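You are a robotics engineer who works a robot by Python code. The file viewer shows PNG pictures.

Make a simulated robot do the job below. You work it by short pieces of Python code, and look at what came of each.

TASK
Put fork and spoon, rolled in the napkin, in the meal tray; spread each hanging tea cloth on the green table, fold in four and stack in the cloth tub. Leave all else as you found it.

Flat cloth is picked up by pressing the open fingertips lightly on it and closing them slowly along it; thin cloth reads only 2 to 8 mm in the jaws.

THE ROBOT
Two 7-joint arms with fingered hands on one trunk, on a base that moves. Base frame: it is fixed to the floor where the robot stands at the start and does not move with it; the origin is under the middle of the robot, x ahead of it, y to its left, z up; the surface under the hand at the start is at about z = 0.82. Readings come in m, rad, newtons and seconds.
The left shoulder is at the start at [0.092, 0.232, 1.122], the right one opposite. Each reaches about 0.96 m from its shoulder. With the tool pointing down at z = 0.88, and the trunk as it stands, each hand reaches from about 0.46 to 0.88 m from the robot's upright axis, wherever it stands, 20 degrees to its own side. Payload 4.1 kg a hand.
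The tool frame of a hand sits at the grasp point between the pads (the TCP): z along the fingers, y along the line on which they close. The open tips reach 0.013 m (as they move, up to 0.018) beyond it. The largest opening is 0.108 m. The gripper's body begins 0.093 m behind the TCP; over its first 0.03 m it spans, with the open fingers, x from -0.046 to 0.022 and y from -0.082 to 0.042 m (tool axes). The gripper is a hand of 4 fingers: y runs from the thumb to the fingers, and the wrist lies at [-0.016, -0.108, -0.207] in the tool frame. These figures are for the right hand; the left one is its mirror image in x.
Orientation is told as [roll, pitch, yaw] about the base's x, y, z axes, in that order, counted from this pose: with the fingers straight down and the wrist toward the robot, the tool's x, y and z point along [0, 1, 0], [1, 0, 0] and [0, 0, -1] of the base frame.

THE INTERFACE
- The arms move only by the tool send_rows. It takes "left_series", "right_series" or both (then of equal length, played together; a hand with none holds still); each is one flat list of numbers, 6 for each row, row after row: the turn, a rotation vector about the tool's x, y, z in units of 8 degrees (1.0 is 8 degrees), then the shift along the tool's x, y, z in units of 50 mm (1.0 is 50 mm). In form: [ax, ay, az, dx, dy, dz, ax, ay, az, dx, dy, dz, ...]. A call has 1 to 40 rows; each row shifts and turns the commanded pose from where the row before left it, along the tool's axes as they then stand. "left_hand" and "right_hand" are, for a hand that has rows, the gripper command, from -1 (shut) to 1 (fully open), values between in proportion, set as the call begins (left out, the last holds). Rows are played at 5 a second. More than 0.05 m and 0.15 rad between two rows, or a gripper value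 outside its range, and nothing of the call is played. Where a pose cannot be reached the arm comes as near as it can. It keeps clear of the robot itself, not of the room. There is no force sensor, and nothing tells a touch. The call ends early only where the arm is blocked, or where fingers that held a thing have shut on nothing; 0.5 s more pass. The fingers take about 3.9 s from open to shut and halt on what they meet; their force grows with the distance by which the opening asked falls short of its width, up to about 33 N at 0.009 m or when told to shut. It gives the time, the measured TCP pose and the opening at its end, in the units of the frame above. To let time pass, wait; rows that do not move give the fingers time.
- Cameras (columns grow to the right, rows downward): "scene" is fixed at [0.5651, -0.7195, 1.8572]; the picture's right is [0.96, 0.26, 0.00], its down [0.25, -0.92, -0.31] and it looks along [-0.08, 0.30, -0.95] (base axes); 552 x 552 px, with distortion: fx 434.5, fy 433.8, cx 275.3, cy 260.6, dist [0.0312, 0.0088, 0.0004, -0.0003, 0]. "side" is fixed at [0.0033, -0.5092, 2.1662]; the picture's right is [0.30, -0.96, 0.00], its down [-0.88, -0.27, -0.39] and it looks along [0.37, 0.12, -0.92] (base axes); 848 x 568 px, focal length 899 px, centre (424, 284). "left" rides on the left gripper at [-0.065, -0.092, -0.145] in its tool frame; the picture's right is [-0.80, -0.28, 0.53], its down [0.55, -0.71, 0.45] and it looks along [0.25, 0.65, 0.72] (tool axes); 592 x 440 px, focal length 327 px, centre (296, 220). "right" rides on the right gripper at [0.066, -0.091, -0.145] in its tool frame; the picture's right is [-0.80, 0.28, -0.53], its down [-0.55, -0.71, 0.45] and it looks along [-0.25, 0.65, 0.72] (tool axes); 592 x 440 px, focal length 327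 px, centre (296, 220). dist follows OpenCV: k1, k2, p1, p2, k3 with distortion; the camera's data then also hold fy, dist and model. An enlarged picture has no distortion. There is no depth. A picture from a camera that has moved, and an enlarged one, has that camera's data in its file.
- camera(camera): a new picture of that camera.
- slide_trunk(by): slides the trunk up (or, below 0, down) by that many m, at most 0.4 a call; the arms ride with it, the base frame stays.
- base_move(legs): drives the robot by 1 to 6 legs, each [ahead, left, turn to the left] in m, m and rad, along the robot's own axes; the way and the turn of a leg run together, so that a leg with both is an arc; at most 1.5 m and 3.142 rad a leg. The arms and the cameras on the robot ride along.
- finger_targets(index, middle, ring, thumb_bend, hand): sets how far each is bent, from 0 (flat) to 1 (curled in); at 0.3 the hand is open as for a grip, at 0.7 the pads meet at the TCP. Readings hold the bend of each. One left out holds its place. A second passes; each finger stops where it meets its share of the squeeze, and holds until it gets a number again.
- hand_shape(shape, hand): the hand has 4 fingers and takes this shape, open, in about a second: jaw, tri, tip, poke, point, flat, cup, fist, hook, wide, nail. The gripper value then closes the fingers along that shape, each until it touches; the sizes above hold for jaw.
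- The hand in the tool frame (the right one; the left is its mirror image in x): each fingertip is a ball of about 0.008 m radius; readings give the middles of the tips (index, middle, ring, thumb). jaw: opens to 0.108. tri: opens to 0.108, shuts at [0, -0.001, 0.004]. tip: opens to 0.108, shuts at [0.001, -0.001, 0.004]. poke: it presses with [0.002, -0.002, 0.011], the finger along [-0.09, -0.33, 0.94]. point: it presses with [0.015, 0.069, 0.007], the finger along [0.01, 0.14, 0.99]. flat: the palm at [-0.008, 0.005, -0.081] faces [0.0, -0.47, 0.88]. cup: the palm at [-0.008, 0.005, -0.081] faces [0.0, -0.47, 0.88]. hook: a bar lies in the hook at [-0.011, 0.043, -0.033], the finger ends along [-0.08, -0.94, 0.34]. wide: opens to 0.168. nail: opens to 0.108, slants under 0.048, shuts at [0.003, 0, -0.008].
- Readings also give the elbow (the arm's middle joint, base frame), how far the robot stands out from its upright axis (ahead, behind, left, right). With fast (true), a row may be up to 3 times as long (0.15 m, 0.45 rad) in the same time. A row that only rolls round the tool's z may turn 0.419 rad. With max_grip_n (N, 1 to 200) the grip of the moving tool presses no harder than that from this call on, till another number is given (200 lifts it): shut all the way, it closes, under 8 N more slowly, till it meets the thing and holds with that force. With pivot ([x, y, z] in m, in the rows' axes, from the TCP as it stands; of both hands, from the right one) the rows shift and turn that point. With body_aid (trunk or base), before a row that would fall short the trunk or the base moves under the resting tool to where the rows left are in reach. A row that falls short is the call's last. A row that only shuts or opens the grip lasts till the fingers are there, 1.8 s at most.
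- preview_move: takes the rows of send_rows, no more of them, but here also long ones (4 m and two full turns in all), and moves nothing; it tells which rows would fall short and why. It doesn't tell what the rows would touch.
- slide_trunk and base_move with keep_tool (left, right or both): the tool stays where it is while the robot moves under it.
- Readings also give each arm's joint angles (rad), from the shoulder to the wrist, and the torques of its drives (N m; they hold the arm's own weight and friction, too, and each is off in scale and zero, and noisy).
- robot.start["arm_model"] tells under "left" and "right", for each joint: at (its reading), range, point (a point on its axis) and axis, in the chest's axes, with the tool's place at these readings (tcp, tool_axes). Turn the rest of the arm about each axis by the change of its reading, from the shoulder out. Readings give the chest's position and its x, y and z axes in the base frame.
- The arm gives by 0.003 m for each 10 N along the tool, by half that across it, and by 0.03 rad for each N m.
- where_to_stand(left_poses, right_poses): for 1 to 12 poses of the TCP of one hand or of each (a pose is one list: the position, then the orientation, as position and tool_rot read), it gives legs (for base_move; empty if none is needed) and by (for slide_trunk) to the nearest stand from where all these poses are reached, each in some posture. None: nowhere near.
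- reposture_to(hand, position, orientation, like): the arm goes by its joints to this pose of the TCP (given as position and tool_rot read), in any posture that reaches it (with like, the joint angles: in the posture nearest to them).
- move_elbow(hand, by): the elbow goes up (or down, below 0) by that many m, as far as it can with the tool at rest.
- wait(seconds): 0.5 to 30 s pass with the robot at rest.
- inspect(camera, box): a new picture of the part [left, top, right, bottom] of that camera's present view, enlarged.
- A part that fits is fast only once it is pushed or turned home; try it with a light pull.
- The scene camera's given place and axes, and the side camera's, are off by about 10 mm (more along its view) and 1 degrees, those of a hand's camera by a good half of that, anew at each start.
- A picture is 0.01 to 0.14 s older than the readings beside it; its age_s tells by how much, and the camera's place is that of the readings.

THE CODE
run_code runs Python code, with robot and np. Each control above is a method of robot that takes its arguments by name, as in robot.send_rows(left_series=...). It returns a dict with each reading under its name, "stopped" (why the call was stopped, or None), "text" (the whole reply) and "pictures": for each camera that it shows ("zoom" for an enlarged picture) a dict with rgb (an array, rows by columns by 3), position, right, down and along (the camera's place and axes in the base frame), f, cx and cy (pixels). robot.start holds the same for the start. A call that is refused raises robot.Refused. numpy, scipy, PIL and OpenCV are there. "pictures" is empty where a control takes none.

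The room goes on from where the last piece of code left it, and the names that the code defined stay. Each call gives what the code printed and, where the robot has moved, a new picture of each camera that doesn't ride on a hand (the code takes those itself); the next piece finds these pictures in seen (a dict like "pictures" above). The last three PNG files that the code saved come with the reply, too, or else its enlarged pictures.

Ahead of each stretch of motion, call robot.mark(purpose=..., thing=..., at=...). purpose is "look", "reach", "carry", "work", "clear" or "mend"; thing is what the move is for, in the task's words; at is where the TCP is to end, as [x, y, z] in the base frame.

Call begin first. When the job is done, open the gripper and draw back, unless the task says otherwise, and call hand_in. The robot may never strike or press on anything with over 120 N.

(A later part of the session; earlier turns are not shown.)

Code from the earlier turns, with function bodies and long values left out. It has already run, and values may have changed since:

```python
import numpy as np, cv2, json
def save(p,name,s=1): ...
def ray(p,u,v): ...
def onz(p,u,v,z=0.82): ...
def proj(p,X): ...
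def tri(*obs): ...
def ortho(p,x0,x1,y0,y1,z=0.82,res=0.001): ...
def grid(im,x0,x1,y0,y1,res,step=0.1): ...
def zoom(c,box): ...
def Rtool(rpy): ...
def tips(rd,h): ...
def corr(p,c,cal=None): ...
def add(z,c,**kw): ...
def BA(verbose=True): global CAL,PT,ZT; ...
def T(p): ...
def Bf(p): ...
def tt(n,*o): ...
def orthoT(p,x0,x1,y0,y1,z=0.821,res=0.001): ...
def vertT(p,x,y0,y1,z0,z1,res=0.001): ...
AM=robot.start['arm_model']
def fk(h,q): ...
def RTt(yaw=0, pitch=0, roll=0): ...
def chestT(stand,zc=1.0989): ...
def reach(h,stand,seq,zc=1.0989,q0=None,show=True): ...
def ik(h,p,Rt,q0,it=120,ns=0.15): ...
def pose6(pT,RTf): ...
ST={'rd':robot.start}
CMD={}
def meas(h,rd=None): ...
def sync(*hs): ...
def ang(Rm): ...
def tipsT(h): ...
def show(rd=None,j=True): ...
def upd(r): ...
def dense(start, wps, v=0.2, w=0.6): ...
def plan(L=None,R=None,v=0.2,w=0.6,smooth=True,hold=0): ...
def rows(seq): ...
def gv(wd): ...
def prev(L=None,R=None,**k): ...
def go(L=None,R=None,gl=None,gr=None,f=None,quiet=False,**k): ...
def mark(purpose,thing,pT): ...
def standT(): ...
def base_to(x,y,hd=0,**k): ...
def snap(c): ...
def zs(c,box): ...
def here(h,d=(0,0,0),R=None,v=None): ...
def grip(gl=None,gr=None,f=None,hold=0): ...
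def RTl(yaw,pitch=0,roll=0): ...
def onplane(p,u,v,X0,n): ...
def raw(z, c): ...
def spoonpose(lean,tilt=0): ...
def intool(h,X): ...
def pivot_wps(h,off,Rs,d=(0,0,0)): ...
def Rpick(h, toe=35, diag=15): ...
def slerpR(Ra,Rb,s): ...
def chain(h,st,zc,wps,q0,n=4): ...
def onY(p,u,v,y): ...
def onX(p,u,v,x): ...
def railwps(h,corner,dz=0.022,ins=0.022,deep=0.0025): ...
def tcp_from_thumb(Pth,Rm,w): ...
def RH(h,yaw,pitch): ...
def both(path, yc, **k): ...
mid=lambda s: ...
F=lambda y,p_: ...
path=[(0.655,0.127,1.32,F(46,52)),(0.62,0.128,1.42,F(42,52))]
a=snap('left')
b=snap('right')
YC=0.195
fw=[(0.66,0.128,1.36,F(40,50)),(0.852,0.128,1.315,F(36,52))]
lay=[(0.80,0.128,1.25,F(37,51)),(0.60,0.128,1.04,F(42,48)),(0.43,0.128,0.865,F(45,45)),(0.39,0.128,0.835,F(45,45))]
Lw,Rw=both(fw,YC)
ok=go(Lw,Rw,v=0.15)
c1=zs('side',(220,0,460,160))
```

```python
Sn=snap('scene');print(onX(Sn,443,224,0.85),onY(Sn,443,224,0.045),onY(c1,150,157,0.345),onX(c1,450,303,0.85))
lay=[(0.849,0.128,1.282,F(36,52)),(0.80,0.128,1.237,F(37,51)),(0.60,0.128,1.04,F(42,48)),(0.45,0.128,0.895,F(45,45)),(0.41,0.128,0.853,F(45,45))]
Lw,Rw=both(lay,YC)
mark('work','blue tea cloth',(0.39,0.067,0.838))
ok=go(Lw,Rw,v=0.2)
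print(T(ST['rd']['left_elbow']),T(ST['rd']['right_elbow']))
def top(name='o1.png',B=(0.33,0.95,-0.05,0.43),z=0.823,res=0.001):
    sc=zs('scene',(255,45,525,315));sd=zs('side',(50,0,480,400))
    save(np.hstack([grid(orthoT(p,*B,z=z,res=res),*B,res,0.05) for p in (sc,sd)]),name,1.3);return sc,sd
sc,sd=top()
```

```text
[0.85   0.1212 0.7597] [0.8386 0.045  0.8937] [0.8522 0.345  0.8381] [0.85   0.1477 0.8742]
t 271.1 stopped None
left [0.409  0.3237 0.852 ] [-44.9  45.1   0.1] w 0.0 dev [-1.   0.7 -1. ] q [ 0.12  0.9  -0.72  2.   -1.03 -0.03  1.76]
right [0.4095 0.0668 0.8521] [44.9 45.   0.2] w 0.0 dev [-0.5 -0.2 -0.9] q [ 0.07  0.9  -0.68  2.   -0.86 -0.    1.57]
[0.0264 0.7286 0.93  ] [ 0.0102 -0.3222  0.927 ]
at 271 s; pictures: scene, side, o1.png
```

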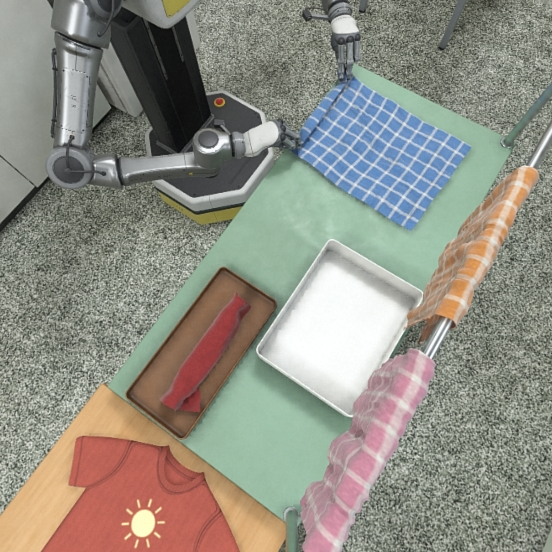

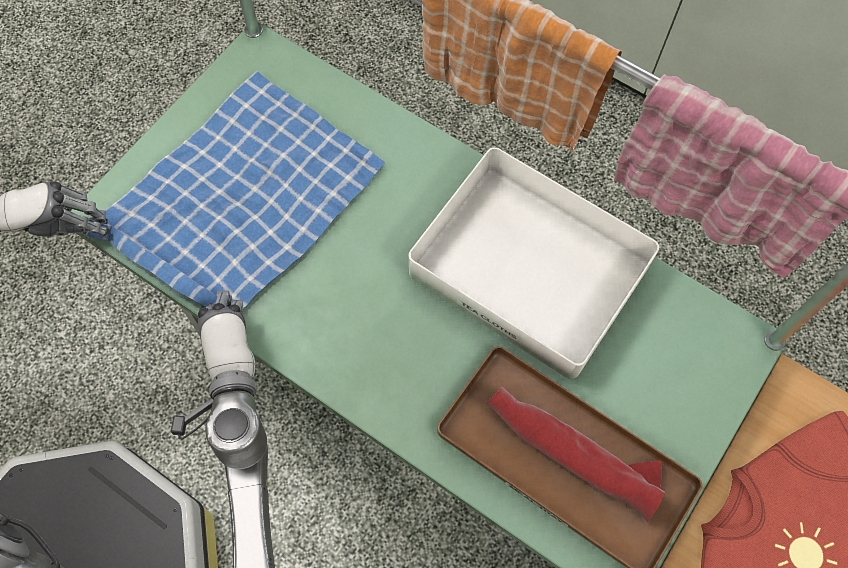

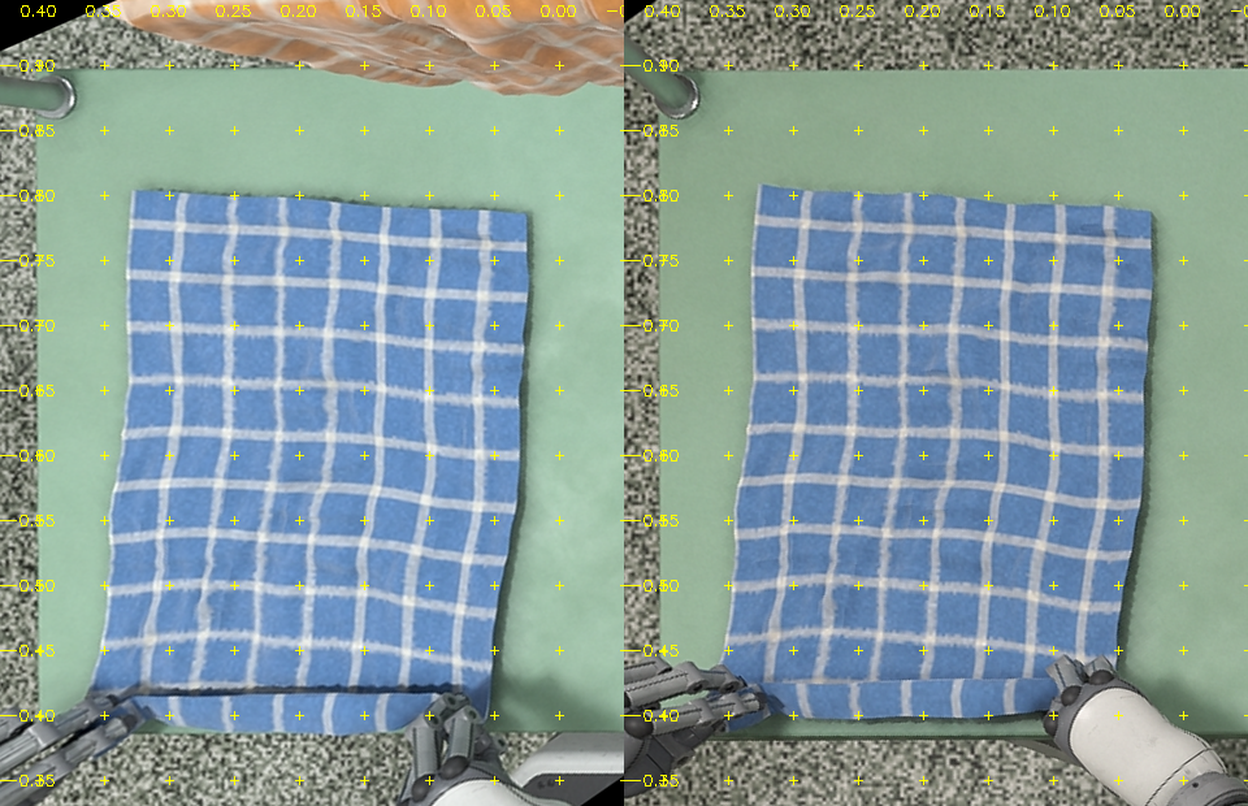

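```python
a=snap('left');b=snap('right');save(np.hstack([a['rgb'],b['rgb']]),'o1.png',1.3)
e=zs('scene',(385,130,490,235));save(e,'o2.png',1.3);e2=zs('scene',(275,65,375,165));save(e2,'o3.png',1.3)
```

```text
at 271 s; pictures: o1.png, o2.png, o3.png
```

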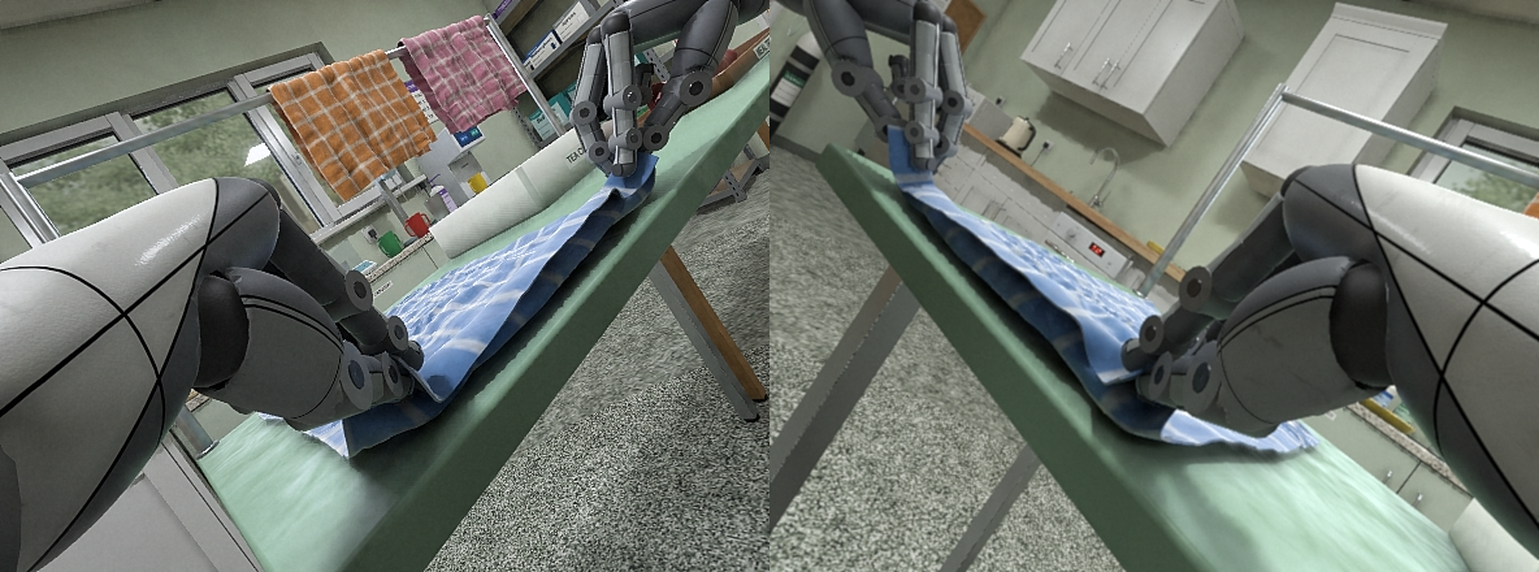

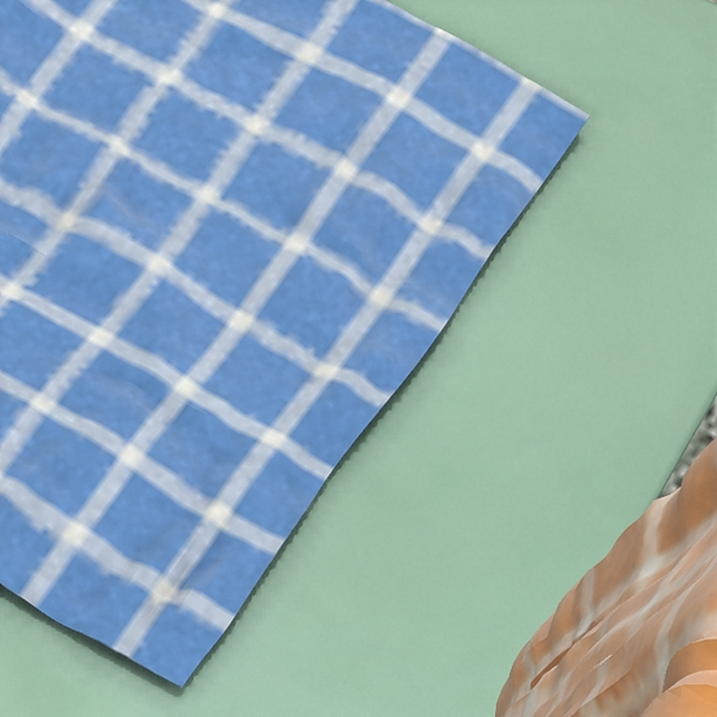

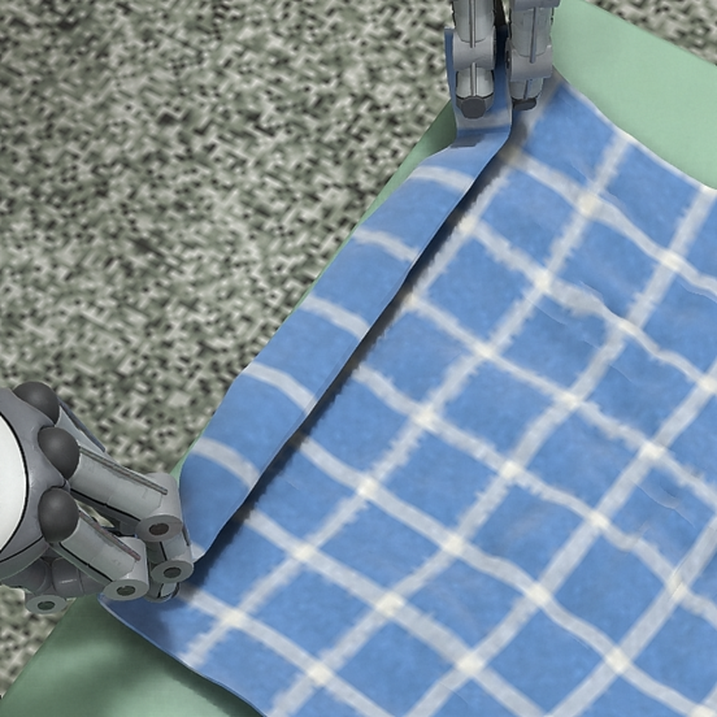

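```python
mark('mend','blue tea cloth',(0.845,0.067,1.265))
up=[(0.45,0.128,0.897,F(45,45)),(0.60,0.128,1.045,F(42,48)),(0.78,0.128,1.225,F(37,51)),(0.83,0.128,1.27,F(36,52)),(0.844,0.128,1.266,F(36,52))]
Lw,Rw=both(up,YC)
ok=go(Lw,Rw,v=0.2)
upd(robot.wait(seconds=0.8))
e=zs('scene',(392,100,552,260));c1=zs('side',(220,0,460,160))
```

```text
t 275.7 stopped None
left [0.8454 0.3224 1.2644] [-36.2  52.1  -0.1] w 0.0 dev [ 1.4 -0.6 -1.6] q [ 1.5   0.69 -1.18  0.68 -0.33  0.35  1.88]
right [0.8459 0.0668 1.2647] [36.  51.8 -0.1] w 0.0 dev [ 1.9 -0.2 -1.3] q [ 1.5   0.7  -1.17  0.66 -0.33  0.38  1.87]
at 278 s; pictures: scene, side, 361_zoom.png, 362_zoom.png
```

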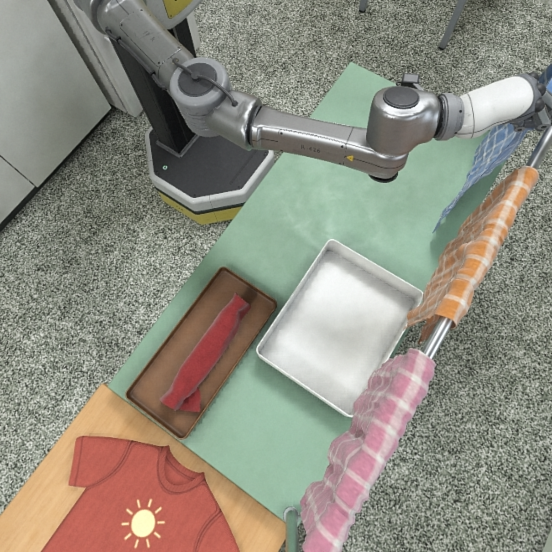

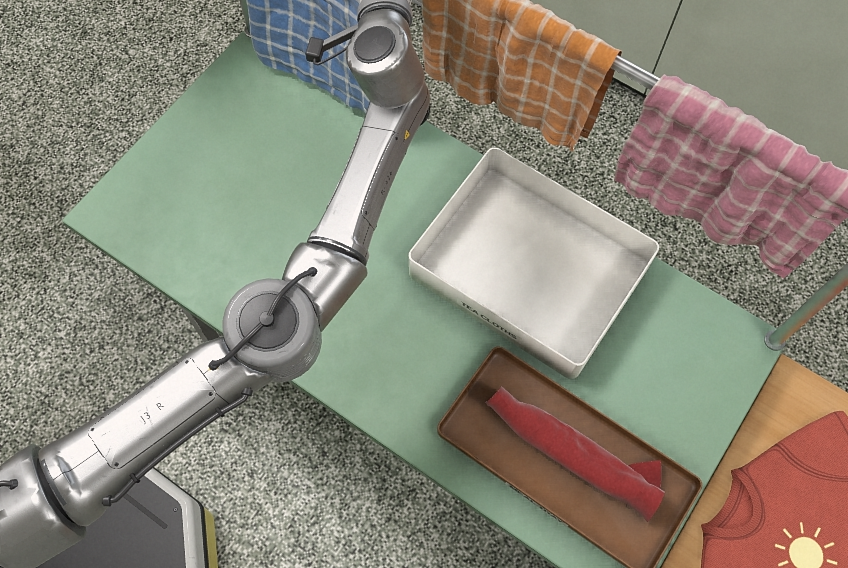

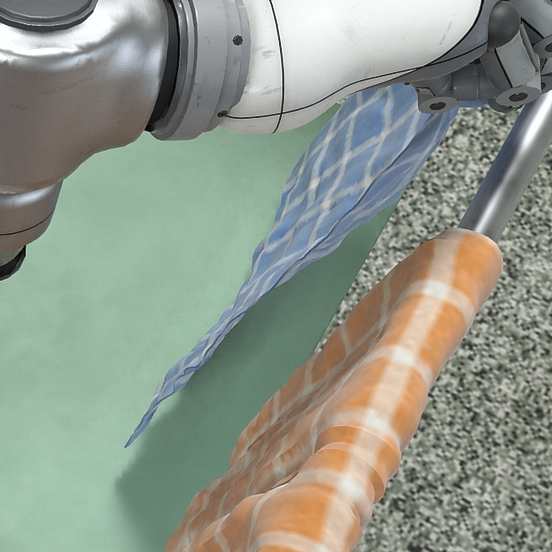

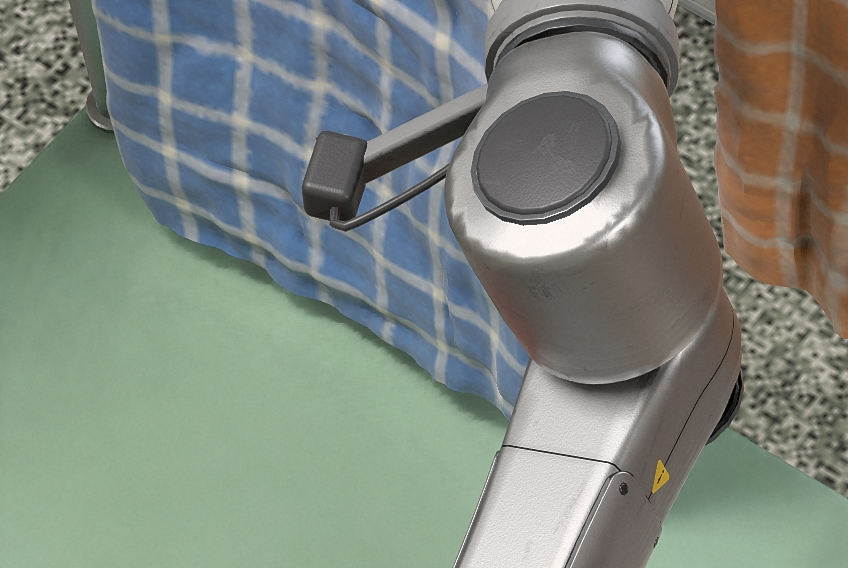

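```python
for y in (0.03,0.045):print('R',onY(e,127,447,y))
for z in (0.825,0.84,0.85):print('L',T(onz(c1,157,222,z)),'mid',T(onz(c1,330,305,z)),T(onz(c1,470,392,z)),'Rs',T(onz(e,127,447,z)))
```

```text
R [0.8171 0.03   0.8605]
R [0.8188 0.045  0.8325]
L [0.8292 0.3244 0.825 ] mid [0.8399 0.2206 0.825 ] [0.8389 0.1313 0.825 ] Rs [0.8193 0.049  0.825 ]
L [0.8218 0.3155 0.84  ] mid [0.8324 0.2128 0.84  ] [0.8314 0.1244 0.84  ] Rs [0.8184 0.041  0.84  ]
L [0.8168 0.3095 0.85  ] mid [0.8274 0.2076 0.85  ] [0.8264 0.1199 0.85  ] Rs [0.8178 0.0356 0.85  ]
at 278 s; pictures: none, as the robot has not moved
```

```python
def gorows(pts,yc,hs=0.128,**k):
    # explicit rows: (x,z,yaw,pitch)
    a_={}
    for h,sg in (('left',1),('right',-1)):
        seq=[CMD[h]]+[(np.array([x,yc+sg*hs,z]),RH(h,y,p_)) for x,z,y,p_ in pts]
        a_[h+'_series']=rows(seq);a_['_'+h]=seq[-1]
    ends={h:a_.pop('_'+h) for h in('left','right')}
    r=upd(robot.send_rows(**a_,**k));CMD.update(ends)
    if r['stopped']: print('STOPPED',r['stopped']);sync()
    show();return not r['stopped']
def layrows(x0=0.84,z0=1.248,x1=0.445,z1=0.858,n=14):
    return [(x0+(x1-x0)*s,z0+(z1-z0)*s+0.008*np.sin(np.pi*s),36+9*s,52-7*s) for s in np.linspace(0,1,n+1)]
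mark('work','blue tea cloth',(0.43,0.067,0.845))
ok=gorows([(0.865,1.281,36,52),(0.866,1.279,36,52)]+layrows(),YC)
sc,sd=top()
```

```text
t 282.8 stopped None
left [0.4455 0.3231 0.8573] [-44.9  44.9   0.2] w 0.0 dev [ 0.5  0.1 -0.7] q [ 0.21  0.89 -0.76  1.94 -0.83 -0.04  1.61]
right [0.4464 0.067  0.8558] [44.6 45.1  0. ] w 0.0 dev [ 1.4  0.  -2.2] q [ 0.17  0.89 -0.71  1.94 -0.76 -0.    1.52]
at 283 s; pictures: scene, side, o1.png
```

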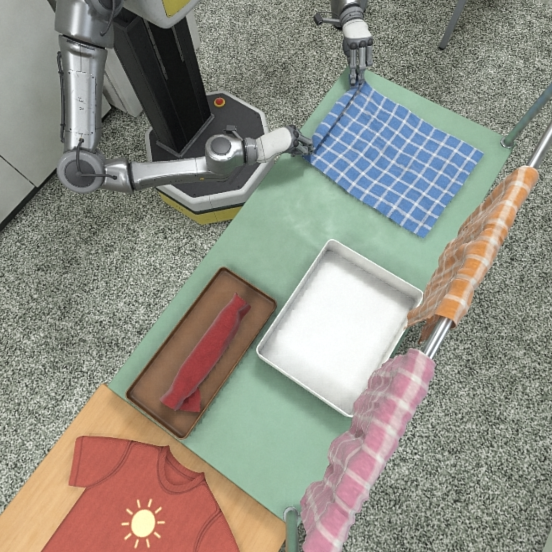

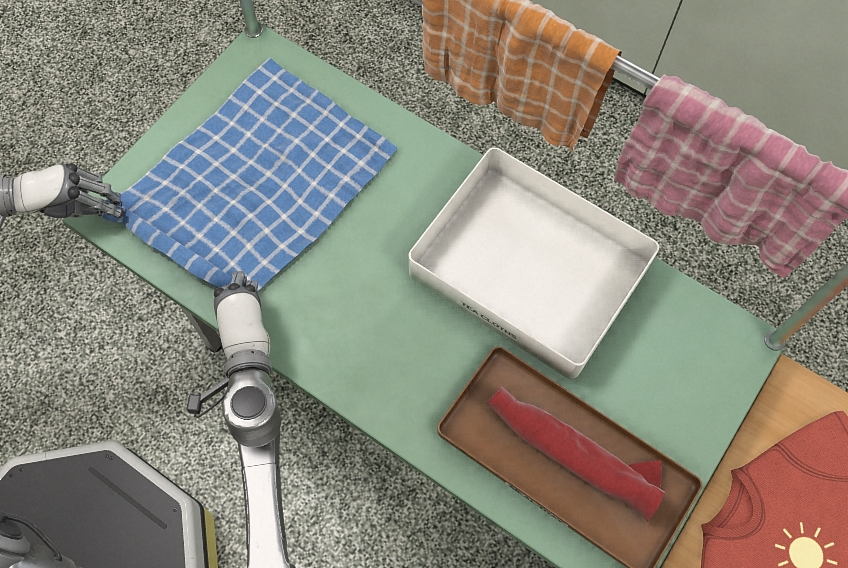

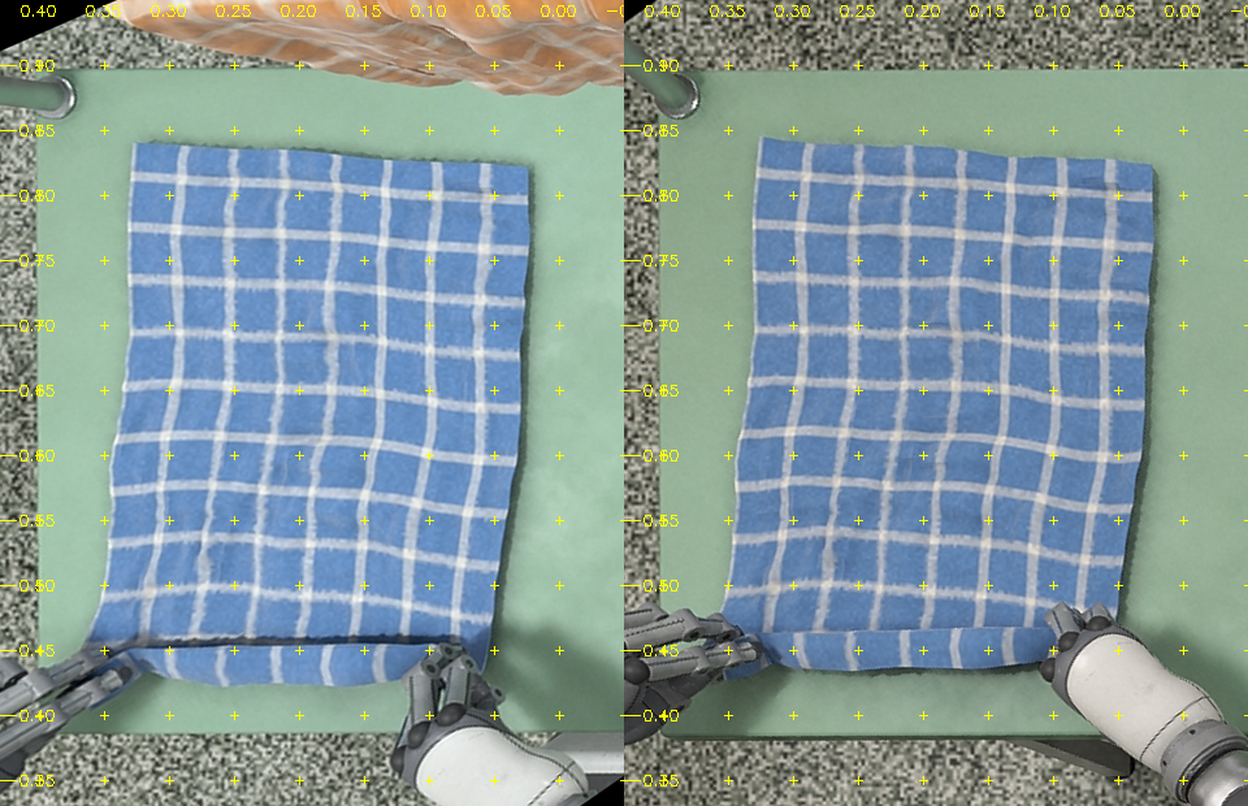

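```python
ok=go([((0.420,0.324,0.842),RH('left',45,45))],[((0.405,0.066,0.842),RH('right',45,45))],v=0.08,quiet=True)
mark('clear','blue tea cloth',(0.36,0.04,0.86))
go([here('left',(-0.002,0.002,0.003))],[here('right',(-0.002,-0.002,0.003))],gl=0.022,gr=0.022,v=0.004,quiet=True)
ok=go([here('left',(-0.032,0.022,0.002)),((0.375,0.335,0.875),RH('left',15,15))],[here('right',(-0.032,-0.022,0.002)),((0.365,0.06,0.875),RH('right',15,15))],gl=0.035,gr=0.035,v=0.07)
sc,sd=top()
```

```text
t 290.6 stopped None
left [0.3752 0.3357 0.8737] [-14.9  15.   -0.1] w 0.0353 dev [ 0.2  0.7 -1.3] q [ 0.74  1.02 -1.41  2.51 -0.07 -1.38  1.52]
right [0.3659 0.0589 0.873 ] [16.1 14.9 -0.3] w 0.0358 dev [ 0.9 -1.1 -2. ] q [ 0.02  0.12  0.04  2.45 -2.82  1.57  3.03]
at 291 s; pictures: scene, side, o1.png
```

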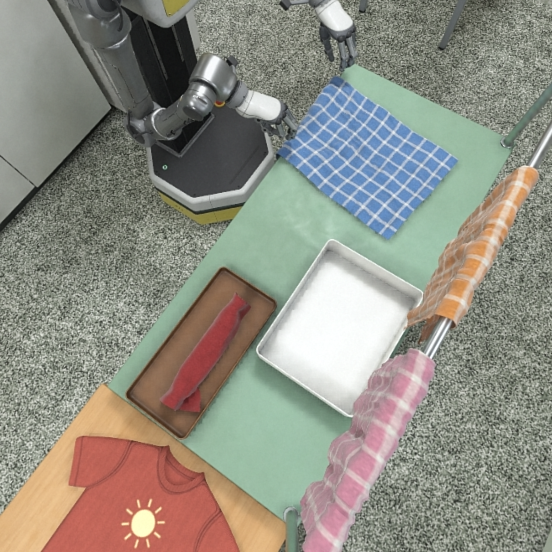

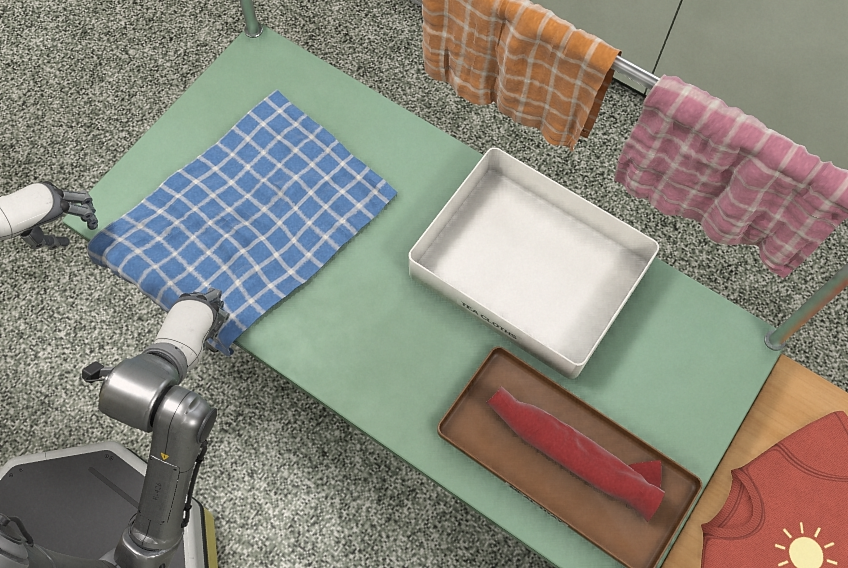

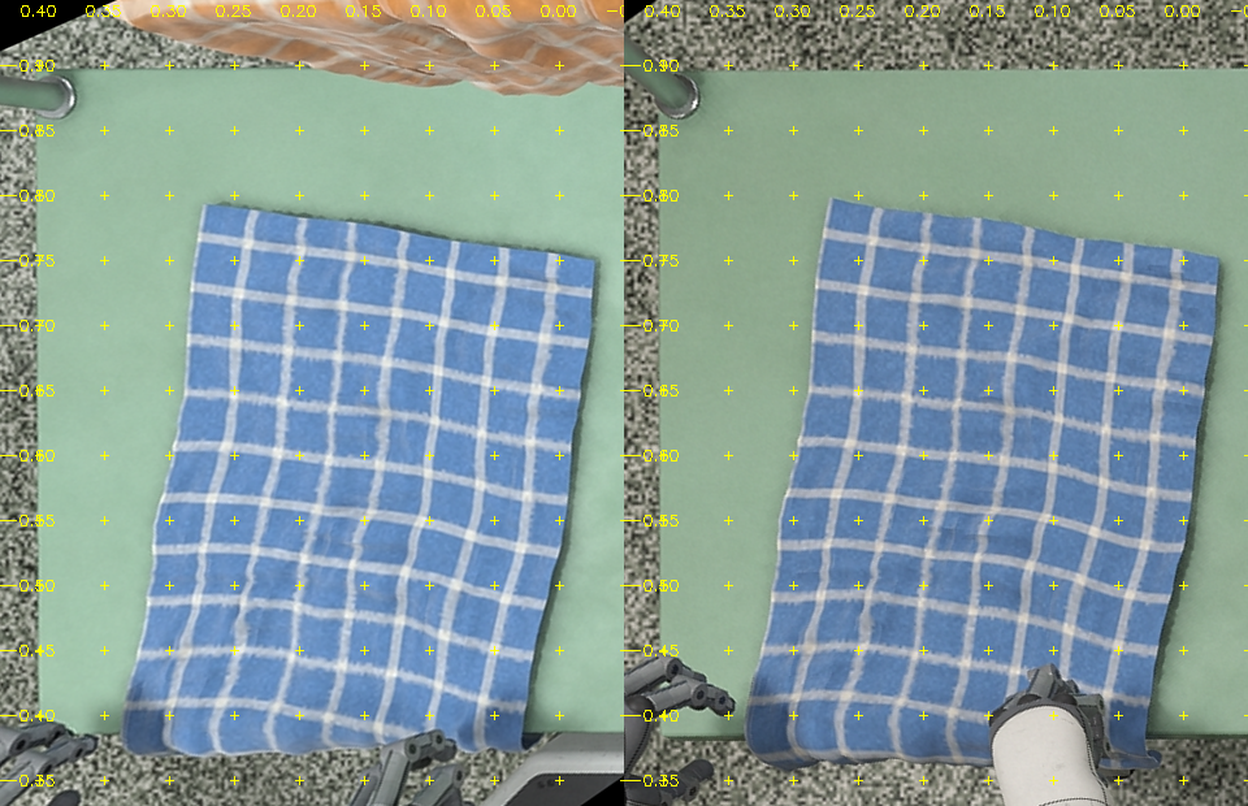

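```python
import time
show()
```

```text
t 290.6 stopped None
left [0.3752 0.3357 0.8737] [-14.9  15.   -0.1] w 0.0353 dev [ 0.2  0.7 -1.3] q [ 0.74  1.02 -1.41  2.51 -0.07 -1.38  1.52]
right [0.3659 0.0589 0.873 ] [16.1 14.9 -0.3] w 0.0358 dev [ 0.9 -1.1 -2. ] q [ 0.02  0.12  0.04  2.45 -2.82  1.57  3.03]
at 291 s; pictures: none, as the robot has not moved
```

```python
print([ (np.round(r,2)) for r in AM['right']['range']])
sc,sd=top('o1.png')
save(np.hstack([snap('left')['rgb'],snap('right')['rgb']]),'o2.png',1.3)
a=snap('scene')['rgb'];b=snap('side')['rgb']
save(np.hstack([np.pad(a,((0,16),(0,0),(0,0))),b]),'o3.png',1.2)
```

```text
[array([-1.15,  2.97]), array([-0.4 ,  2.57]), array([-2.57,  2.57]), array([0.03, 2.51]), array([-2.86,  2.86]), array([-2.01,  2.01]), array([-3.,  3.])]
at 291 s; pictures: o1.png, o2.png, o3.png
```

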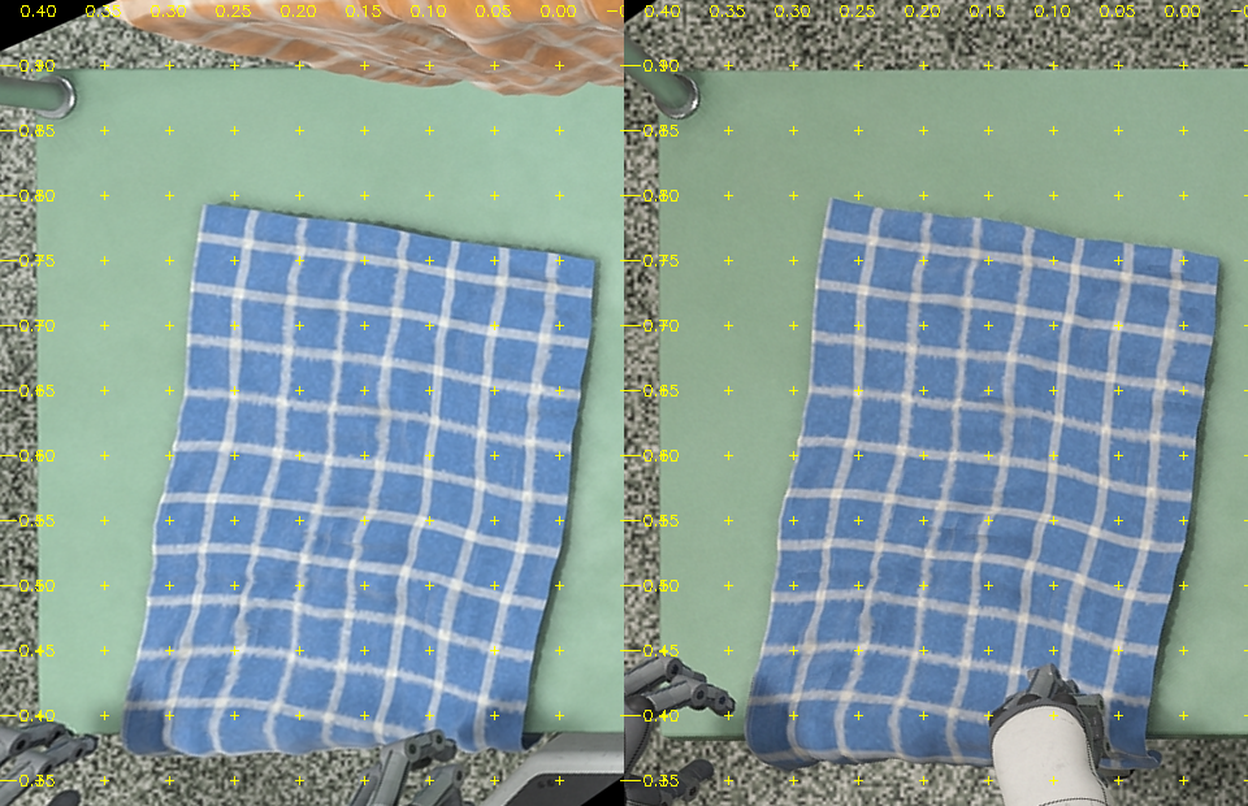

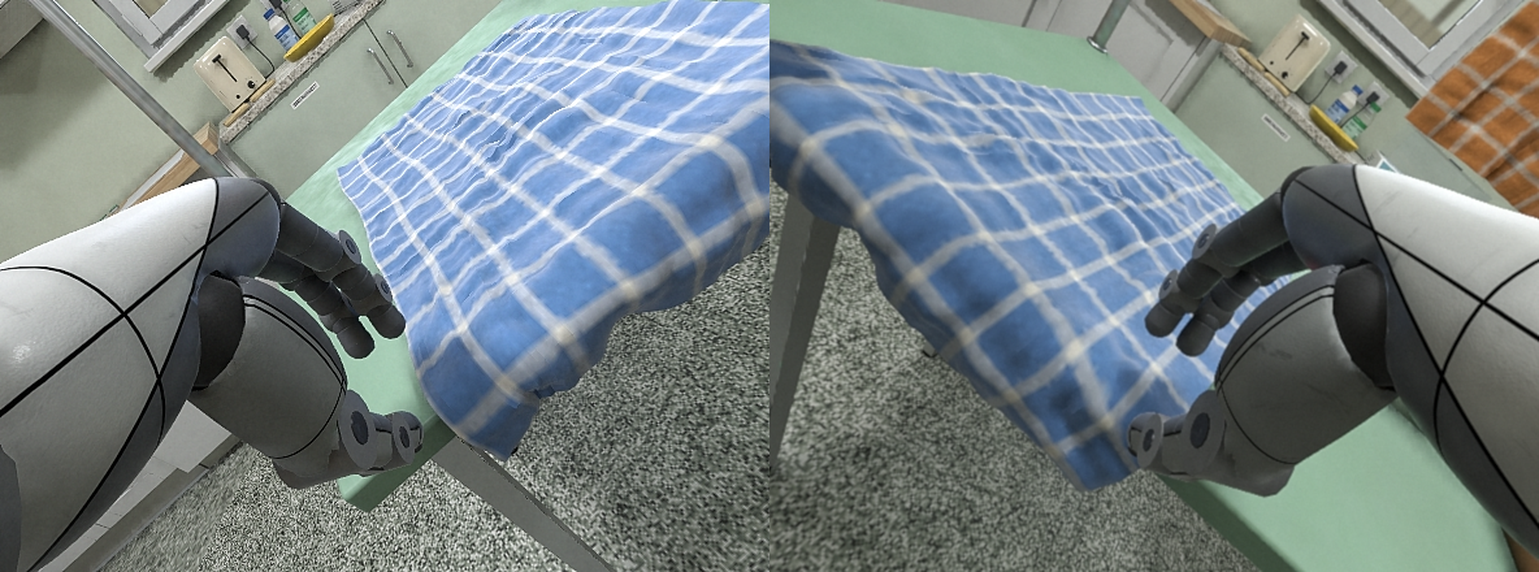

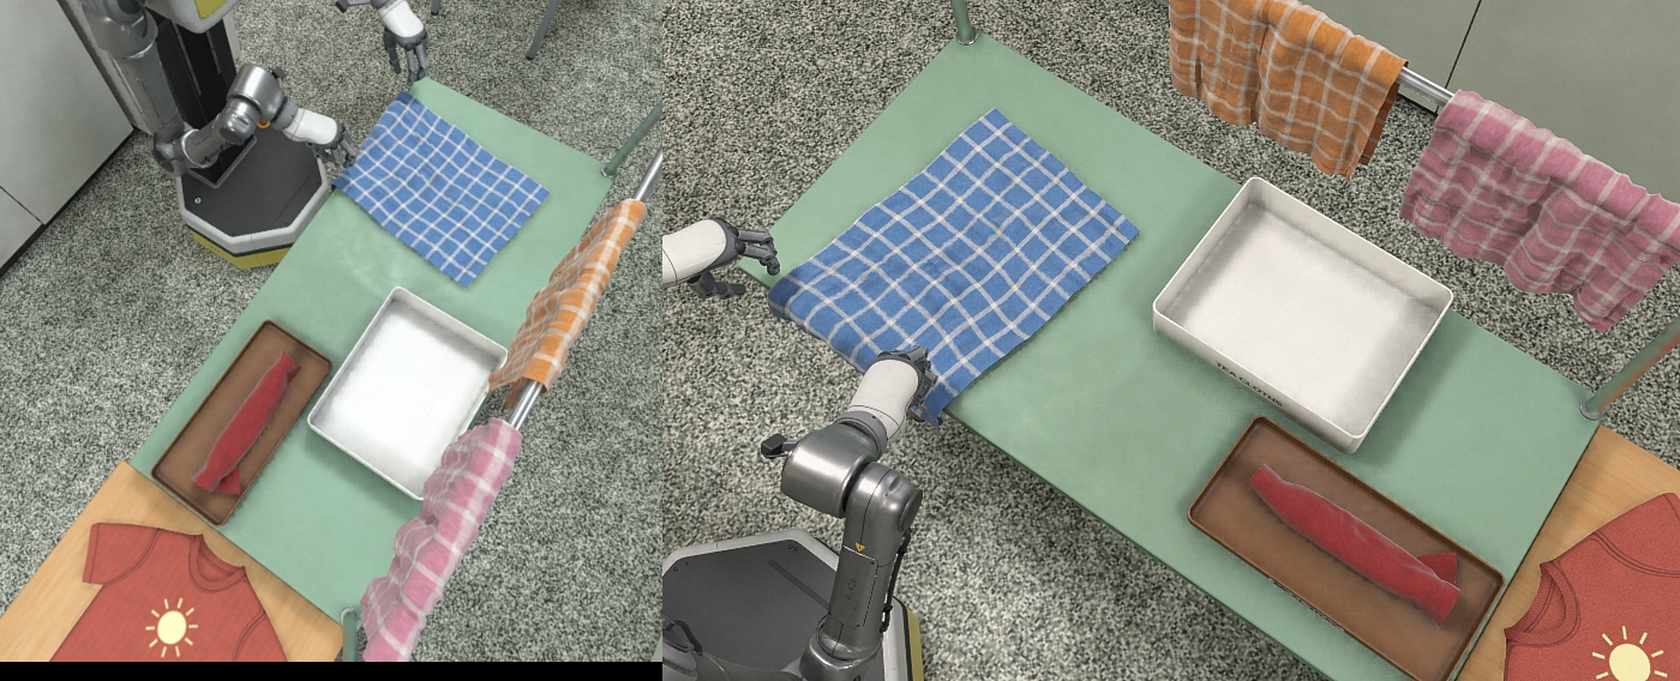

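```python
rd=ST['rd'];print([k for k in rd.keys()]);print(rd['text'][:1800])
def pair(c,psi,hs,z,toe=0,pitch=0):
    l=np.array([-np.sin(np.radians(psi)),np.cos(np.radians(psi))])
    tl,tr=(toe if np.ndim(toe) else (toe,toe))
    return ((np.array([*(np.array(c)+hs*l),z]),RTt(psi-tl,pitch)),(np.array([*(np.array(c)-hs*l),z]),RTt(psi+tr,pitch)))
QL=[0.74,1.02,-1.41,2.0,0.5,-1.0,1.3]
for st in [(-0.04,0.18,0),(-0.04,0.22,0)]:
  for psi in (-45,):
    print('stand',st,'psi',psi)
    C=np.array([0.63,0.15]);u=np.array([np.cos(np.radians(psi)),np.sin(np.radians(psi))])
    seq=[pair((0.79,0.18),0,0.12,0.832,10),pair((0.62,0.18),0,0.12,0.832,10),pair((0.62,0.18),0,0.12,1.04,10,10),pair(C+0.111*u,psi,0.12,1.02,10,25),pair(C-0.074*u,psi,0.12,0.842,10,25),pair(C-0.1*u,psi,0.12,0.89,10,25),pair(C,psi+90,0.08,0.87,15,0),pair(C,psi+90,0.08,0.832,15,0),pair(C,psi+90,0.08,1.0,15,10)]
    chain('left',st,1.178,[s[0] for s in seq],QL);chain('right',st,1.178,[s[1] for s in seq],QL)
```

```text
['stopped', 'text', 'time', 'left_position', 'left_tool_rot', 'left_grip_width', 'left_shape', 'left_bend', 'left_fingertips', 'left_joint angles', 'left_joint torques', 'left_elbow', 'right_position', 'right_tool_rot', 'right_grip_width', 'right_shape', 'right_bend', 'right_fingertips', 'right_joint angles', 'right_joint torques', 'right_elbow', 'trunk travel left (down, up)', 'robot x, y, heading', 'stands out', 'chest position', 'chest axes', 'pictures', 'arm_model', "left joints allow a turn about the tool's z of", "right joints allow a turn about the tool's z of", 'stopped in row 14 (right hand)', 'stopped in leg 1', 'stopped in row 3 (left hand)']
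time: 290.6
left_position: [0.462, 0.2001, 0.8737]
left_tool_rot: [-0.002, -0.262, -0.581]
left_grip_width: 0.0353
left_shape: tri
left_bend: [0.57, 0.57, 0.95, 0.57]
left_fingertips: [[-0.0084, 0.0249, 0.0051], [0.0104, 0.0249, 0.0048], [0.0267, -0.0087, -0.0602], [0.003, -0.0263, 0.0033]]
left_joint angles: [0.735, 1.025, -1.408, 2.512, -0.068, -1.382, 1.515]
left_joint torques: [13.68, 9.94, 7.97, 8.15, -1.57, -0.22, 0.2]
left_elbow: [0.407, 0.631, 1.04]
right_position: [0.3658, -0.0596, 0.873]
right_tool_rot: [-0.005, -0.26, -0.038]
right_grip_width: 0.0358
right_shape: tri
right_bend: [0.57, 0.57, 0.95, 0.56]
right_fingertips: [[0.0084, 0.0245, 0.0038], [-0.0088, 0.0251, 0.0047], [-0.0266, -0.0082, -0.0602], [-0.0027, -0.0257, 0.003]]
right_joint angles: [0.023, 0.12, 0.045, 2.454, -2.815, 1.571, 3.03]
right_joint torques: [8.94, -0.48, 1.14, 5.57, 1.17, -1.1, 0.05]
right_elbow: [-0.025, -0.079, 0.801]
left joints allow a turn about the tool's z of: [1.745, -0.698]
right joints allow a turn about the tool's z of: [0.0, -6.109]
trunk travel left (down, up): [-0.687, 0.253]
robot x, y, heading: [-0.0383, 0.2289, -0.325]
stands out: [0.54, 0.29, 0.6, 0.34]
chest position: [-0.0357, 0.2271, 1.1804]
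chest axes: [[0.9485, -0.3168, -0.0026], [0.3168, 0.9485, -0.0005], [0.0027, -0.0003, 1.0]]
stand (-0.04, 0.18, 0) psi -45
   left [0.79  0.3   0.832] err 0.000 [ 1.17  0.54 -1.24  1.16  0.84 -0.91  0.86] elb [0.4  0.52 1.08] wr [0.69 0.33 1.04]
   left [0.62  0.3   0.832] err 0.000 [ 0.88  0.75 -1.12  1.89  0.53 -1.26  1.16] elb [0.33 0.62 1.02] wr [0.52 0.33 1.04]
   left [0.62 0.3  1.04] err 0.000 [ 1.22  0.97 -1.11  2.14  0.73 -1.36  1.29] elb [0.35 0.65 1.16] wr [0.48 0.34 1.23]
   left [0.7933 0.1564 1.02  ] err 0.000 [ 1.28  0.54 -0.97  1.23  1.45 -0.65 -0.15] elb [0.41 0.51 1.13] wr [0.7  0.32 1.16]
   left [0.6625 0.2872 0.842 ] err 0.000 [ 0.72  0.79 -0.84  1.72  1.19 -0.54 -0.16] elb [0.29 0.64 0.99] wr [0.57 0.45 0.98]
   left [0.6441 0.3056 0.89  ] err 0.000 [ 0.69  0.86 -0.75  1.85  1.19 -0.63 -0.1 ] elb [0.27 0.67 1.  ] wr [0.55 0.47 1.03]
   left [0.5734 0.2066 0.87  ] err 0.000 [ 1.06  0.44 -1.21  1.87  0.54 -1.94  1.94] elb [0.38 0.49 1.03] wr [0.47 0.17 1.08]
   left [0.5734 0.2066 0.832 ] err 0.000 [ 1.11  0.47 -1.38  1.84  0.59 -1.81  2.06] elb [0.39 0.5  1.04] wr [0.47 0.17 1.04]
   left [0.5734 0.2066 1.    ] err 0.000 [ 1.64  0.6  -1.57  2.06  0.98 -1.83  2.31] elb [0.42 0.49 1.25] wr [0.44 0.15 1.19]
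   right [0.79  0.06  0.832] err 0.000 [ 1.16  0.54 -1.24  1.16  0.84 -0.91  0.86] elb [ 0.4  -0.16  1.08] wr [0.69 0.03 1.04]
   right [0.62  0.06  0.832] err 0.000 [ 0.88  0.76 -1.12  1.89  0.53 -1.25  1.15] elb [ 0.33 -0.26  1.02] wr [0.52 0.03 1.04]
   right [0.62 0.06 1.04] err 0.000 [ 1.21  0.97 -1.1   2.14  0.73 -1.35  1.29] elb [ 0.35 -0.29  1.16] wr [0.48 0.02 1.23]
   right [ 0.6236 -0.0133  1.02  ] err 0.000 [ 1.3   0.87 -1.4   2.12  0.46 -1.97  2.01] elb [ 0.38 -0.25  1.17] wr [0.46 0.08 1.16]
   right [0.4928 0.1175 0.842 ] err 0.000 [ 1.58  0.35 -2.08  2.16  0.83 -1.97  2.93] elb [ 0.43 -0.05  1.19] wr [0.33 0.21 0.98]
   right [0.4744 0.1359 0.89  ] err 0.004 [ 1.71  0.34 -2.02  2.24  0.98 -1.97  2.96] elb [ 0.43 -0.02  1.24] wr [0.32 0.23 1.03]
   right [0.6866 0.0934 0.87  ] err 0.000 [ 1.29  0.78 -1.38  1.51  1.54 -0.72 -0.09] elb [ 0.39 -0.22  1.15] wr [ 0.65 -0.01  1.08]
   right [0.6866 0.0934 0.832 ] err 0.000 [ 1.03  0.66 -1.01  1.46  1.31 -0.94 -0.17] elb [ 0.37 -0.21  1.05] wr [ 0.65 -0.01  1.04]
   right [0.6866 0.0934 1.    ] err 0.000 [ 1.12  0.8  -0.83  1.65  1.43 -1.01 -0.09] elb [ 0.37 -0.25  1.11] wr [ 0.63 -0.04  1.19]
stand (-0.04, 0.22, 0) psi -45
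   left [0.79  0.3   0.832] err 0.000 [ 1.19  0.46 -1.25  1.11  0.82 -0.93  0.9 ] elb [0.41 0.53 1.07] wr [0.69 0.33 1.04]
   left [0.62  0.3   0.832] err 0.000 [ 0.92  0.67 -1.15  1.86  0.51 -1.3   1.2 ] elb [0.34 0.63 1.02] wr [0.52 0.33 1.04]
   left [0.62 0.3  1.04] err 0.000 [ 1.27  0.88 -1.15  2.11  0.72 -1.4   1.35] elb [0.37 0.66 1.17] wr [0.48 0.34 1.23]
   left [0.7933 0.1564 1.02  ] err 0.000 [ 1.32  0.47 -1.01  1.18  1.41 -0.62 -0.09] elb [0.42 0.52 1.13] wr [0.7  0.32 1.16]
   left [0.6625 0.2872 0.842 ] err 0.000 [ 0.76  0.73 -0.91  1.71  1.06 -0.52 -0.02] elb [0.3  0.66 0.99] wr [0.57 0.45 0.98]
   left [0.6441 0.3056 0.89  ] err 0.000 [ 0.74  0.81 -0.83  1.85  1.06 -0.62  0.04] elb [0.29 0.69 1.  ] wr [0.55 0.47 1.03]
   left [0.5734 0.2066 0.87  ] err 0.000 [ 0.66 -0.15 -0.61  1.59 -0.36 -1.96  1.15] elb [0.27 0.36 0.89] wr [0.47 0.17 1.08]
   left [0.5734 0.2066 0.832 ] err 0.000 [ 0.61 -0.13 -0.66  1.55 -0.35 -1.89  1.21] elb [0.26 0.37 0.88] wr [0.47 0.17 1.04]
   left [0.5734 0.2066 1.    ] err 0.004 [ 0.77 -0.36 -0.41  1.63 -0.76 -1.97  0.83] elb [0.27 0.28 0.93] wr [0.44 0.15 1.18]
   right [0.79  0.06  0.832] err 0.000 [ 1.14  0.61 -1.23  1.19  0.88 -0.88  0.81] elb [ 0.39 -0.14  1.08] wr [0.69 0.03 1.04]
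   right [0.62  0.06  0.832] err 0.000 [ 0.84  0.84 -1.08  1.91  0.56 -1.2   1.11] elb [ 0.31 -0.24  1.03] wr [0.52 0.03 1.04]
   right [0.62 0.06 1.04] err 0.000 [ 1.15  1.06 -1.05  2.16  0.76 -1.3   1.23] elb [ 0.32 -0.28  1.16] wr [0.48 0.02 1.23]
   right [ 0.6236 -0.0133  1.02  ] err 0.000 [ 1.11  0.9  -1.19  2.13  0.32 -1.97  1.81] elb [ 0.35 -0.24  1.12] wr [0.46 0.08 1.16]
   right [0.4928 0.1175 0.842 ] err 0.000 [ 1.55  0.45 -2.12  2.23  0.74 -1.97  2.92] elb [ 0.43 -0.05  1.19] wr [0.33 0.21 0.98]
   right [0.4744 0.1359 0.89  ] err 0.005 [ 1.69  0.43 -2.07  2.32  0.9  -1.97  2.96] elb [ 0.43 -0.02  1.24] wr [0.32 0.23 1.03]
   right [0.6866 0.0934 0.87  ] err 0.000 [ 1.27  0.85 -1.36  1.52  1.61 -0.72 -0.18] elb [ 0.38 -0.21  1.15] wr [ 0.65 -0.01  1.08]
   right [0.6866 0.0934 0.832 ] err 0.000 [ 1.    0.72 -0.98  1.47  1.35 -0.95 -0.25] elb [ 0.36 -0.19  1.06] wr [ 0.65 -0.01  1.04]
   right [0.6866 0.0934 1.    ] err 0.000 [ 1.08  0.85 -0.78  1.65  1.48 -1.03 -0.17] elb [ 0.35 -0.23  1.11] wr [ 0.63 -0.04  1.19]
at 291 s; pictures: none, as the robot has not moved
```

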